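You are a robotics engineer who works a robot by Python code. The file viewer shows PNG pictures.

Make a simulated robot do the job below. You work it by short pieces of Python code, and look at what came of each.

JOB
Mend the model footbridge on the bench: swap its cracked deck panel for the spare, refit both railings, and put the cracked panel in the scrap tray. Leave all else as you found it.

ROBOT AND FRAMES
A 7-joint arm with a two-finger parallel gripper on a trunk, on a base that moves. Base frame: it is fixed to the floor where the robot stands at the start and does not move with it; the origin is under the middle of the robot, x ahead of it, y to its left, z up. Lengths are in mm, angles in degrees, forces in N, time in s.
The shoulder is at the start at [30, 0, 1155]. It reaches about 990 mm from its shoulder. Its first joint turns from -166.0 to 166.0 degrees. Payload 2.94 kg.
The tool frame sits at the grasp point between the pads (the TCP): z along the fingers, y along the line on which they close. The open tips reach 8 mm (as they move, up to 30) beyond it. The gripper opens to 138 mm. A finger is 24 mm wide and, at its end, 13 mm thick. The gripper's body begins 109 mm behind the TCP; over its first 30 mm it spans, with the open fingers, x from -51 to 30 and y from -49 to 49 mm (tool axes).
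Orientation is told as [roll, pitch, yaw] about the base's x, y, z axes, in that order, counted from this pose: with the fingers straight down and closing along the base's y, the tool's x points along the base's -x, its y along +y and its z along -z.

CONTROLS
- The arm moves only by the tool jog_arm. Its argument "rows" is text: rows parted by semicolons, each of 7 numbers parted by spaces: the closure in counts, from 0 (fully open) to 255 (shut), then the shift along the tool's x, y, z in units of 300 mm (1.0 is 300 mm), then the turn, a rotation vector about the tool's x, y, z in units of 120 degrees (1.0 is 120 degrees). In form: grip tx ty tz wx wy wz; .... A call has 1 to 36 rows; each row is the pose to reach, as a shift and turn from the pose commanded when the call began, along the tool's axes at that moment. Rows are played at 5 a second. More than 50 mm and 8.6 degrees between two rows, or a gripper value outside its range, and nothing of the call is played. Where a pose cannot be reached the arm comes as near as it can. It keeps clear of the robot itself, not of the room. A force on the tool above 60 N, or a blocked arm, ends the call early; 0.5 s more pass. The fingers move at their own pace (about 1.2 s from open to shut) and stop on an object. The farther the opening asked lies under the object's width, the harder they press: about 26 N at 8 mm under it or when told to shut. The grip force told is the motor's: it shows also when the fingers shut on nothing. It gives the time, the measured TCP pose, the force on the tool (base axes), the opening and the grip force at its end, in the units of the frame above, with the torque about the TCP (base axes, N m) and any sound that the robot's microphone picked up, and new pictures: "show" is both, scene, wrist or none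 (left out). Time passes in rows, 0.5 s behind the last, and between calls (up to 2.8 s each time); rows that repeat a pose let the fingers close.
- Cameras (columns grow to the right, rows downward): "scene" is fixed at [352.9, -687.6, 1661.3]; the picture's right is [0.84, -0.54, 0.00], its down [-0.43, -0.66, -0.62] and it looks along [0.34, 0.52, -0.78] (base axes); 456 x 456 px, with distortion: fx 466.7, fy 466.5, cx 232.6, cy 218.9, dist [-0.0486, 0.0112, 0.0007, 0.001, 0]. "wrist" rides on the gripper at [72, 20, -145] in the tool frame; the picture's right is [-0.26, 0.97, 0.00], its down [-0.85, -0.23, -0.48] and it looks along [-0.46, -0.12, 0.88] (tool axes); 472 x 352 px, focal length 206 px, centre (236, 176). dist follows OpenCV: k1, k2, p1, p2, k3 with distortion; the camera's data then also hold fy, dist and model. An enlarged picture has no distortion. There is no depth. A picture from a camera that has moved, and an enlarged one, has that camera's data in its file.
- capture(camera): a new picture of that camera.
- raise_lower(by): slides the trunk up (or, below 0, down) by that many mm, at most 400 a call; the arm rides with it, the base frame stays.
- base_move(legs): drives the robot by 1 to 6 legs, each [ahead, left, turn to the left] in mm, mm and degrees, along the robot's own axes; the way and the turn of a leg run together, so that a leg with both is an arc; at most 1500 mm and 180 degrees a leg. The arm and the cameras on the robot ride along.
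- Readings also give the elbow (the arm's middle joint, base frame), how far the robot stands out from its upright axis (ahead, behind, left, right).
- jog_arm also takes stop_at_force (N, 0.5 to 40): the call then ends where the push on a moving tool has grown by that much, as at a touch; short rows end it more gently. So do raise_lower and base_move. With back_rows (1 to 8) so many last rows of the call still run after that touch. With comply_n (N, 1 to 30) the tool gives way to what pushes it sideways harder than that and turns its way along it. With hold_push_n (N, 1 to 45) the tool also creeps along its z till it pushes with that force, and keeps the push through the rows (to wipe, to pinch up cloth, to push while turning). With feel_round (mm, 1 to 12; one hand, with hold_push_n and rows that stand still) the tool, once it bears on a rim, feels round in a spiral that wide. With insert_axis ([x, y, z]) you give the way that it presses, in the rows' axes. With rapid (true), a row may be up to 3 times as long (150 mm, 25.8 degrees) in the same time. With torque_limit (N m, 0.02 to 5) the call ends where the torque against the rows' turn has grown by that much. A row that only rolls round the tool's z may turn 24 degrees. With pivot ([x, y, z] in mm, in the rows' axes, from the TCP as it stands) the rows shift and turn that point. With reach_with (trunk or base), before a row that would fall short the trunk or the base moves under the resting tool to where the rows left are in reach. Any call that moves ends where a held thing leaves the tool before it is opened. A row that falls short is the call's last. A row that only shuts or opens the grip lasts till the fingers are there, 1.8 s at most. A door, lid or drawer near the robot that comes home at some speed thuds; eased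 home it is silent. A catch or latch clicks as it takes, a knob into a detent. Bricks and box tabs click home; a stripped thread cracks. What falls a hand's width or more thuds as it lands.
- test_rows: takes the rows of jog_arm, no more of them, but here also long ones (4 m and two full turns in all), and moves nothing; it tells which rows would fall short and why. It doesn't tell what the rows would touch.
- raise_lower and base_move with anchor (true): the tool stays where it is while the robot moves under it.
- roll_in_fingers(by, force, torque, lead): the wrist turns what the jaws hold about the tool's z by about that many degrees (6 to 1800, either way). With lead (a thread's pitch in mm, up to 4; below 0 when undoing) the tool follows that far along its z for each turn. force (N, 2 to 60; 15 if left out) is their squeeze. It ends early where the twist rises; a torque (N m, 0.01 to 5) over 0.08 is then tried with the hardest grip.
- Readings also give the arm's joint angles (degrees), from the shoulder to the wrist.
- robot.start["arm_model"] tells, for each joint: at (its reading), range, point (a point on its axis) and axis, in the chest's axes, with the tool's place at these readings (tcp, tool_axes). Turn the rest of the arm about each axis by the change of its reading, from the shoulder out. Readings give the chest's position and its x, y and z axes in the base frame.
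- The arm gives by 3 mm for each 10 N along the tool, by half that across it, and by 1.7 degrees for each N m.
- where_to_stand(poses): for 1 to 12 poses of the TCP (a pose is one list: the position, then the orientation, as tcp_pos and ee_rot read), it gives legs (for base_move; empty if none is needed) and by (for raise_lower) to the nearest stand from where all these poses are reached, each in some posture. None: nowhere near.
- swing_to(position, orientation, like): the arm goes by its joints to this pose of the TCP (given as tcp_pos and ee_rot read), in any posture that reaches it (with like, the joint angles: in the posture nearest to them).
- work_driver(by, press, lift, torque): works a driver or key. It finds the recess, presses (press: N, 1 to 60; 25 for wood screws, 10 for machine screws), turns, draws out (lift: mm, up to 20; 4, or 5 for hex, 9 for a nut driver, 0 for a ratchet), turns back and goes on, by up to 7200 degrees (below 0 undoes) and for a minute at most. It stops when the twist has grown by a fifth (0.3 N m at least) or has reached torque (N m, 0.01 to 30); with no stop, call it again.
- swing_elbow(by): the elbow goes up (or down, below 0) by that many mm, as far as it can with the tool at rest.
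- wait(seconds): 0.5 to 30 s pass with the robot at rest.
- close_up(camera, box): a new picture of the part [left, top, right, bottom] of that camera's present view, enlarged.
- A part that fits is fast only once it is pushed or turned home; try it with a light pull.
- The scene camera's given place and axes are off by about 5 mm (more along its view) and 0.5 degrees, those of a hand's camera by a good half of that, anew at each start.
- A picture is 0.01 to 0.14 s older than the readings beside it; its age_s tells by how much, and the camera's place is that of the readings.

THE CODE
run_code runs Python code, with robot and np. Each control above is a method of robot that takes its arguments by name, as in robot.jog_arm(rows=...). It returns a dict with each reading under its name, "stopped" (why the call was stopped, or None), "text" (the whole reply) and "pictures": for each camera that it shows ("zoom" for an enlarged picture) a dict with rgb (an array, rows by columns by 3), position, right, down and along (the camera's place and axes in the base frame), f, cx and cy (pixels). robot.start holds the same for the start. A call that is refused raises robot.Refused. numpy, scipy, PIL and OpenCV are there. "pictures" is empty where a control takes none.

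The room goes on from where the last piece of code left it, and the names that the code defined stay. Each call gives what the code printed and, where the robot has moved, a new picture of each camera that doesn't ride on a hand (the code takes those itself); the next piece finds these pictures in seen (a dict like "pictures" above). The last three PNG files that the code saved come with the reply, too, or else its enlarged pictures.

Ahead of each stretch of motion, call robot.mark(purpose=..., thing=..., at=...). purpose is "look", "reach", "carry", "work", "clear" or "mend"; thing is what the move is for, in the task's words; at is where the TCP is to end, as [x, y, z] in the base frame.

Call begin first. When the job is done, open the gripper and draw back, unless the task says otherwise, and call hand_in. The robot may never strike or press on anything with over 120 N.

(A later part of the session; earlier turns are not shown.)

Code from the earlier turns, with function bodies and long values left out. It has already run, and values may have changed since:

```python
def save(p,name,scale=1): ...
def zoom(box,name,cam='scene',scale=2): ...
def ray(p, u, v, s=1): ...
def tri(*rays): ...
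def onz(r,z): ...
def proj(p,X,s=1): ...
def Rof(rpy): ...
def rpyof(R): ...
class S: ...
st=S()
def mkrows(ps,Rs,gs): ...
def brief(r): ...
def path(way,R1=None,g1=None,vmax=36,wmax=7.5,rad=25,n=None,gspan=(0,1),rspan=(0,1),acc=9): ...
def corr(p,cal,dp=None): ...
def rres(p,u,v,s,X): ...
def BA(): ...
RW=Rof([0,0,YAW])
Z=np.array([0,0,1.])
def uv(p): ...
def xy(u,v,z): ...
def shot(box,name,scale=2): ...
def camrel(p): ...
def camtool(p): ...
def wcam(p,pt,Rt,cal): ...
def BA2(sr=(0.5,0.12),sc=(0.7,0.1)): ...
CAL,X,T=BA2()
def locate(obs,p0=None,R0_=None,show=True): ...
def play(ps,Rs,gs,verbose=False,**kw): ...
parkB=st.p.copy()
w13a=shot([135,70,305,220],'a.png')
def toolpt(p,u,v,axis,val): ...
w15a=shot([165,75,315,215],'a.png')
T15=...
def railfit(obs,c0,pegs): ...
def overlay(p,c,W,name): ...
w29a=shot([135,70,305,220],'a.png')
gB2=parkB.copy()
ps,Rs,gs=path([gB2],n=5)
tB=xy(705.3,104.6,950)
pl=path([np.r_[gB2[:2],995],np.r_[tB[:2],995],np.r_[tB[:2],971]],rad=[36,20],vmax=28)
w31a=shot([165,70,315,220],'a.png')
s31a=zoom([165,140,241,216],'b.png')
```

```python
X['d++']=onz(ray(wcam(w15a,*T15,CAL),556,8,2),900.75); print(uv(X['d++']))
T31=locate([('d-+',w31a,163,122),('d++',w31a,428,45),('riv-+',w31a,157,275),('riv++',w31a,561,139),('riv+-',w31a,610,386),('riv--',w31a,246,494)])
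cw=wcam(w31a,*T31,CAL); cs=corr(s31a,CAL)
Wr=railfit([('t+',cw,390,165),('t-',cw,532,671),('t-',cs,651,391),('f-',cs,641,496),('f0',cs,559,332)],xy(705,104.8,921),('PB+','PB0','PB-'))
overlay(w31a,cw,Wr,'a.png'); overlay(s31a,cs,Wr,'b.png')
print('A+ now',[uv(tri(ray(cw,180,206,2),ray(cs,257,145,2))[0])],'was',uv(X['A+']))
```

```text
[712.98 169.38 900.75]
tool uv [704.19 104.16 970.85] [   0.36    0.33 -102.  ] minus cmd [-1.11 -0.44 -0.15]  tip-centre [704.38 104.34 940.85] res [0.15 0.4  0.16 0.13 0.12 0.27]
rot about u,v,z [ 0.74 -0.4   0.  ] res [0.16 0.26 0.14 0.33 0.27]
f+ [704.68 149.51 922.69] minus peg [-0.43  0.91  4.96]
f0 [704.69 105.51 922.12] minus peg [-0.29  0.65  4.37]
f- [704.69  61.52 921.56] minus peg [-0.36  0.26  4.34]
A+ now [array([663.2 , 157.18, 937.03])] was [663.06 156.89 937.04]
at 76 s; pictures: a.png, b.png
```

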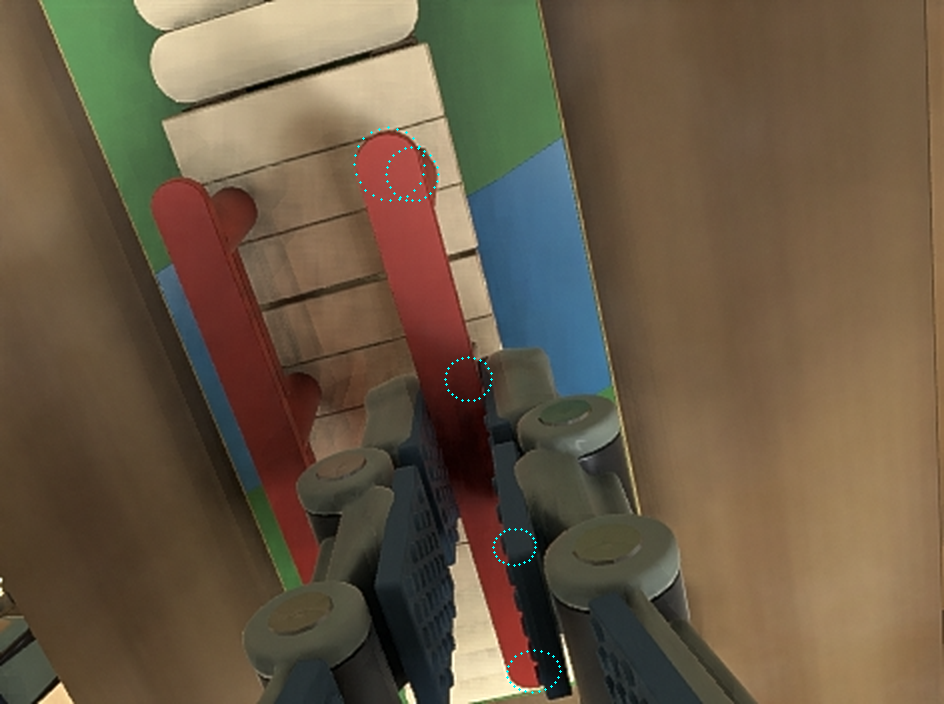

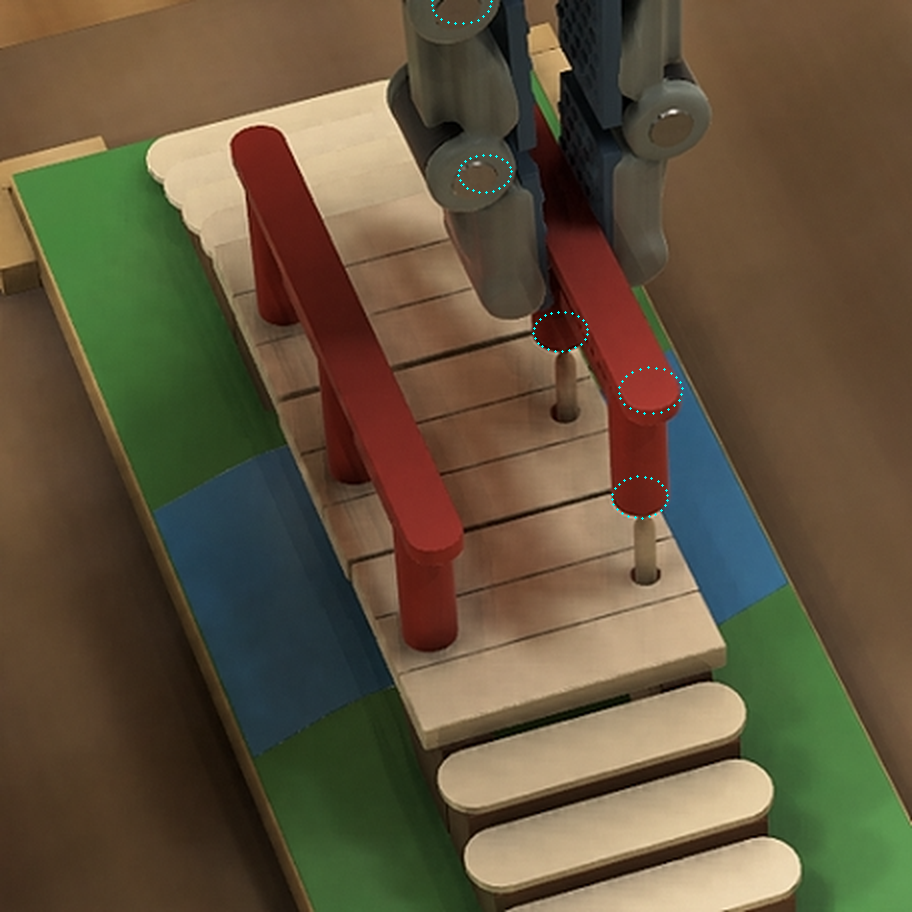

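```python
q=xy(705.65,104.2,0)
zs_=[969,967,965,963,961,958,955,952.5,951,949.5,948,946.5,945]
r=play([np.r_[q[:2],z] for z in zs_],[RW]*len(zs_),[255]*len(zs_),stop_at_force=5)
w32a=shot([165,70,315,220],'a.png'); s32a=zoom([165,140,241,216],'b.png')
```

```text
t 79.3 tcp [711.0, -47.4, 950.2] rot [0.0, -0.1, -102.0] F [0.7, -0.4, 1.2] M [-0.04, 0.0, 0.0] w 9.9 gf 26.1 stopped stopped in row 12: the force on the tool changed by as much as was asked; the commanded pose now lies on the row's line, as far along as the tool got
  cmd uv [705.65 104.2  949.7 ] read uv [704.96 103.92 950.2 ]
at 79 s; pictures: scene, a.png, b.png
```

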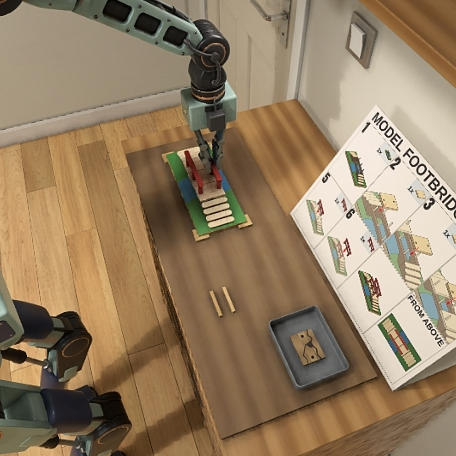

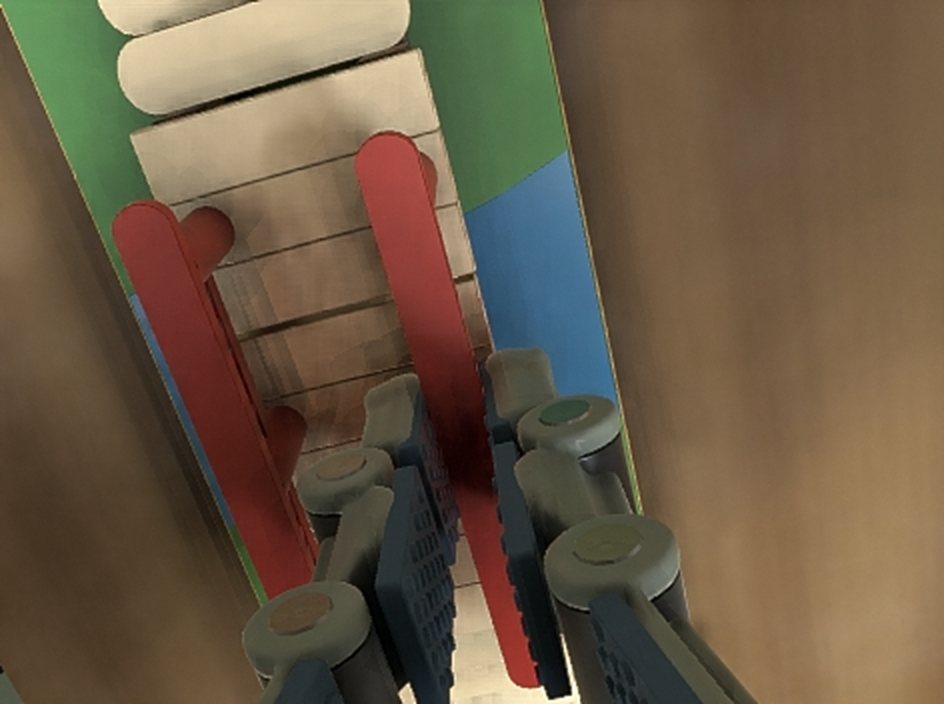

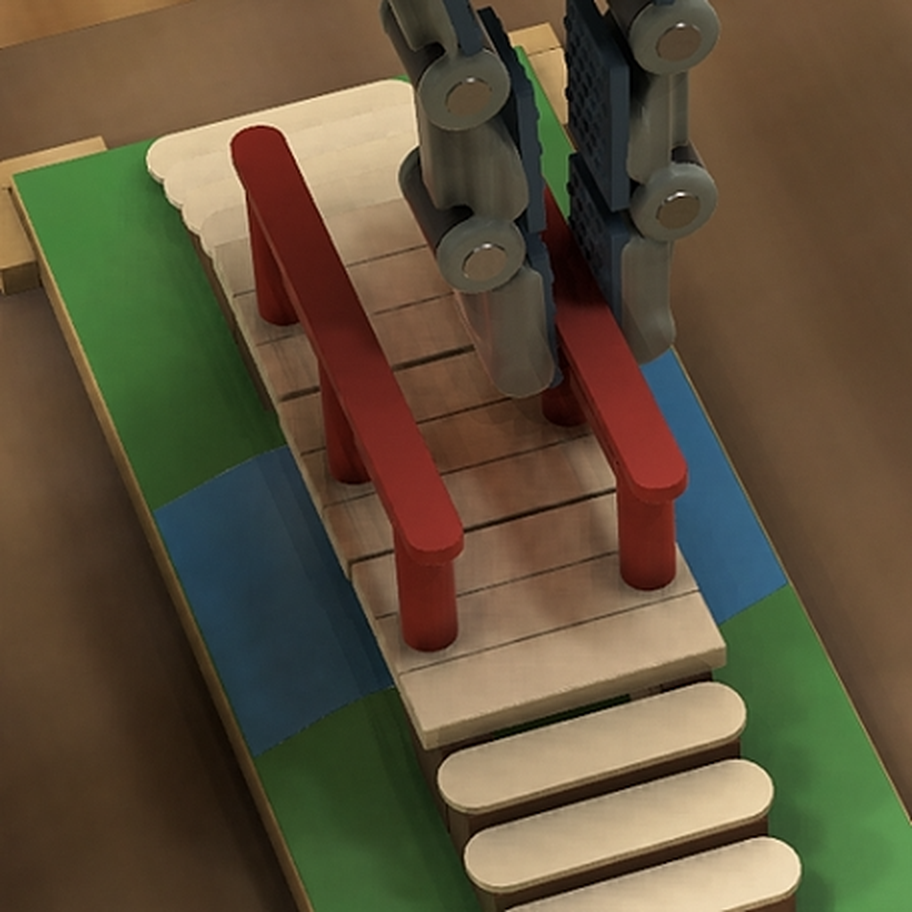

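```python
end=xy(590,104,1080)
robot.mark(purpose='clear',thing='far railing',at=end.tolist())
r=play([st.p]*3,[st.R]*3,[236,224,212])
pl=path([np.r_[st.p[:2],1035],end],g1=0,gspan=(0.35,1.0),rad=50,vmax=30)
for p,g in zip(pl[0],pl[2]): print(uv(p),round(g),end=' ')
r=play(*pl,verbose=True)
w33a=shot([240,30,360,150],'a.png'); s33a=zoom([165,140,241,216],'b.png'); s33b=zoom([130,120,370,400],'c.png')
```

```text
t 80.5 tcp [710.9, -47.5, 950.2] rot [0.0, -0.1, -102.0] F [-1.5, -1.0, -1.3] M [0.02, 0.0, 0.04] w 22.7 gf 0.1 stopped None
  > mean force: [0.17, 0.01, 0.03]
  cmd uv [705.65 104.2  949.7 ] read uv [704.88 103.8  950.2 ]
[705.65 104.2  953.6 ] 212 [705.65 104.2  964.36] 212 [705.65 104.2  980.63] 212 [ 704.3   104.2  1000.95] 212 [ 696.68  104.18 1022.67] 190 [ 680.72  104.16 1041.07] 163 [ 659.4   104.12 1052.99] 136 [ 637.83  104.08 1061.39] 109 [ 618.83  104.05 1068.78] 82 [ 603.67  104.02 1074.68] 54 [ 593.63  104.01 1078.59] 27 [ 590.  104. 1080.] 0 time: 83.4
tcp_pos: [597.6, -23.0, 1081.2]
ee_rot: [0.3, 0.1, -102.2]
ft_force: [1.7, 0.7, 0.4]
moment: [-0.04, -0.04, -0.01]
gripper_width: 137.5
grip_force: 0.1
joint angles: [-38.3, 15.0, -31.1, 106.8, 8.8, 60.3, 106.0]
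elbow: [277.2, -47.9, 1495.9]
joints allow a turn about the tool's z of: [110.0, -290.0]
trunk travel left (down, up): [-375.0, 79.0]
robot x, y, heading: [136.2, -108.2, 0.0]
stands out: [550.0, 283.0, 283.0, 283.0]
chest position: [141.0, -109.7, 1154.3]
chest axes: [[1.0, 0.0, 0.0], [0.0, 1.0, 0.0], [0.0, 0.0, 1.0]]
  cmd uv [ 590.  104. 1080.] read uv [ 588.96  103.81 1081.2 ]
at 83 s; pictures: scene, a.png, b.png, c.png
```

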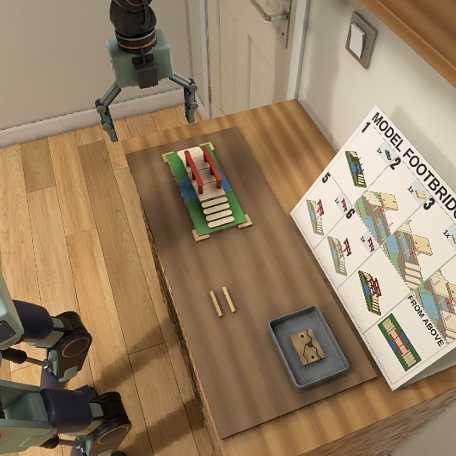

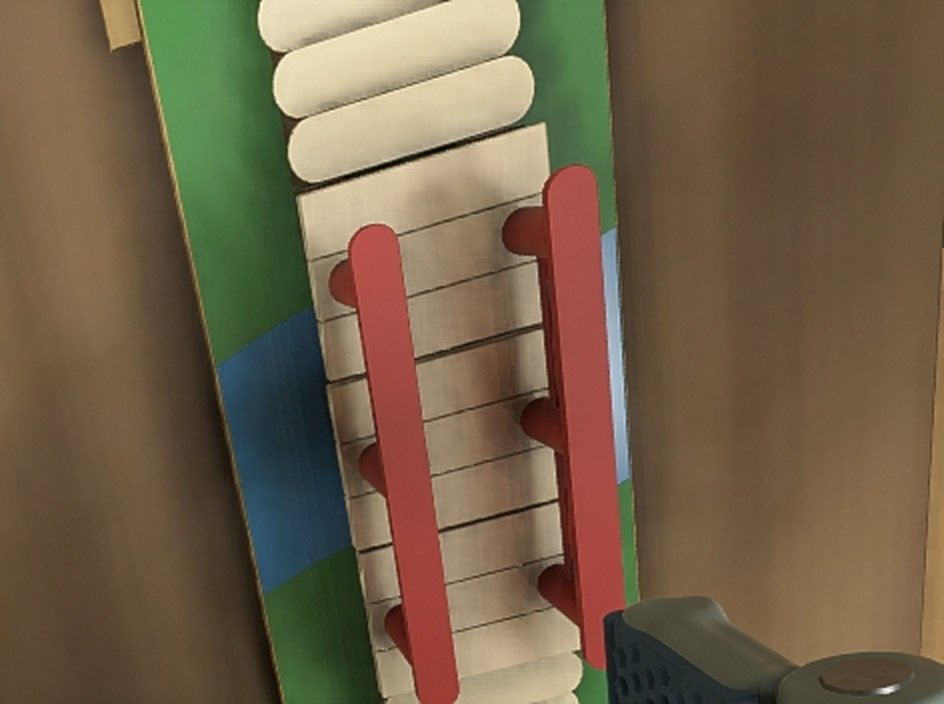

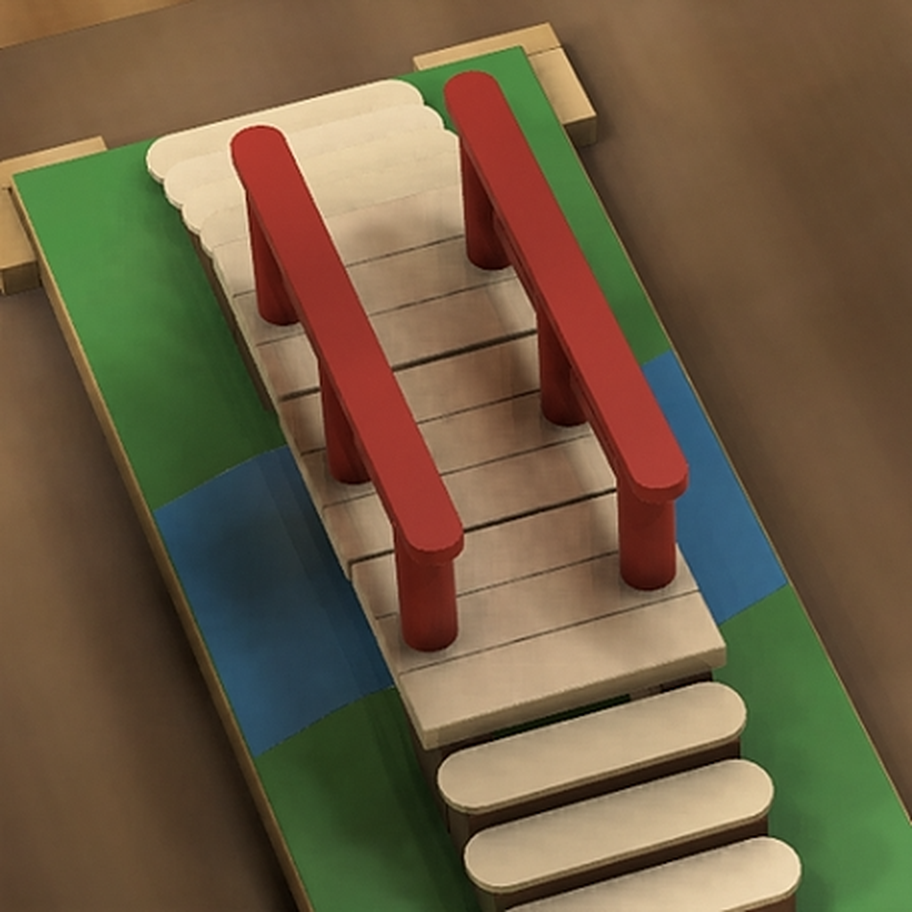

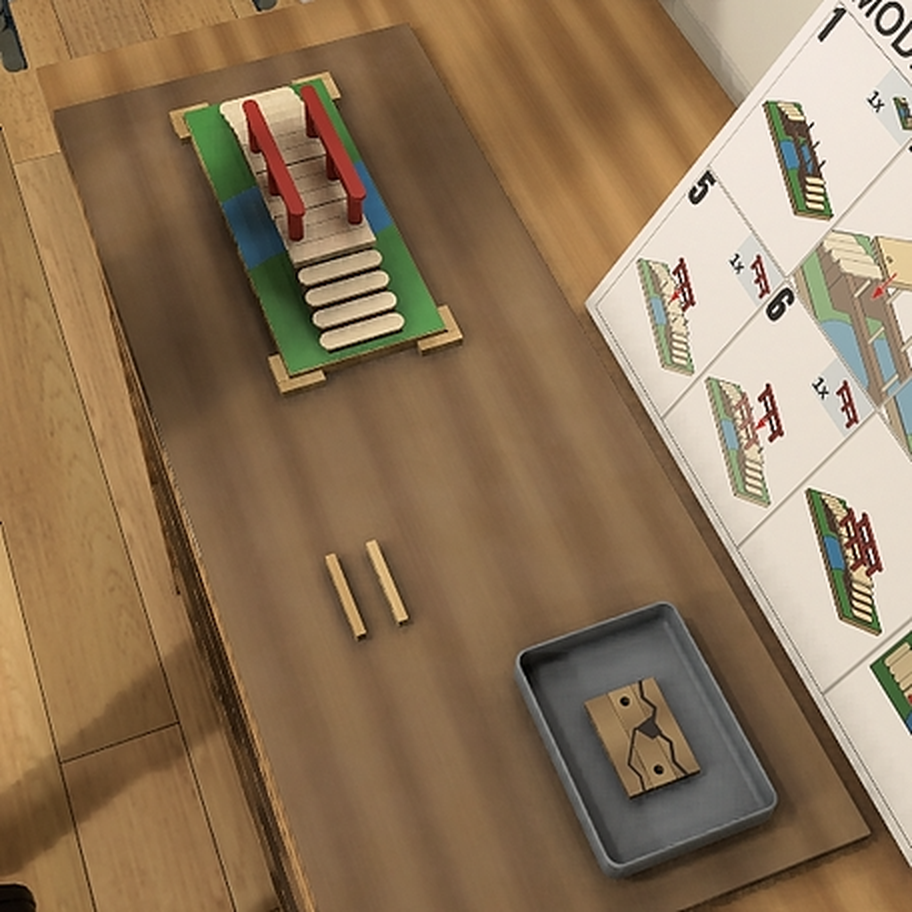

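```python
T33=locate([('d-+',w33a,296,196),('d++',w33a,545,125),('riv-+',w33a,218,368),('riv++',w33a,615,228),('riv+-',w33a,630,479),('riv--',w33a,265,594),('d--',w33a,383,698)])
cw=wcam(w33a,*T33,CAL); cs=corr(s33a,CAL)
for n,a,b in [('A+',(373.5,248),(257,145)),('B+',(571,190),(472,90)),('A-',(438,689),(435,530)),('B-',(603,651),(660,469))]:
    Xp,e=tri(ray(cw,*a,2),ray(cs,*b,2)); print(n,uv(Xp),'moved',uv(Xp-X[n]),e)
```

```text
tool uv [ 591.23  104.24 1080.47] [  -0.03    0.26 -102.39] minus cmd [1.23 0.24 0.47]  tip-centre [ 591.22  104.37 1050.47] res [0.57 0.05 0.47 0.11 0.13 0.13 0.99]
A+ [663.41 157.25 937.06] moved [0.35 0.36 0.03] [0.29, 0.29]
B+ [705.46 157.18 937.19] moved [0.33 0.2  0.2 ] [0.07, 0.07]
A- [663.87  53.45 936.61] moved [ 0.78  1.05 -0.48] [0.11, 0.11]
B- [705.33  52.84 937.09] moved [0.05 0.59 0.02] [0.52, 0.52]
at 83 s; pictures: none, as the robot has not moved
```

Request:
hand_in()

```text
Handed in.
```

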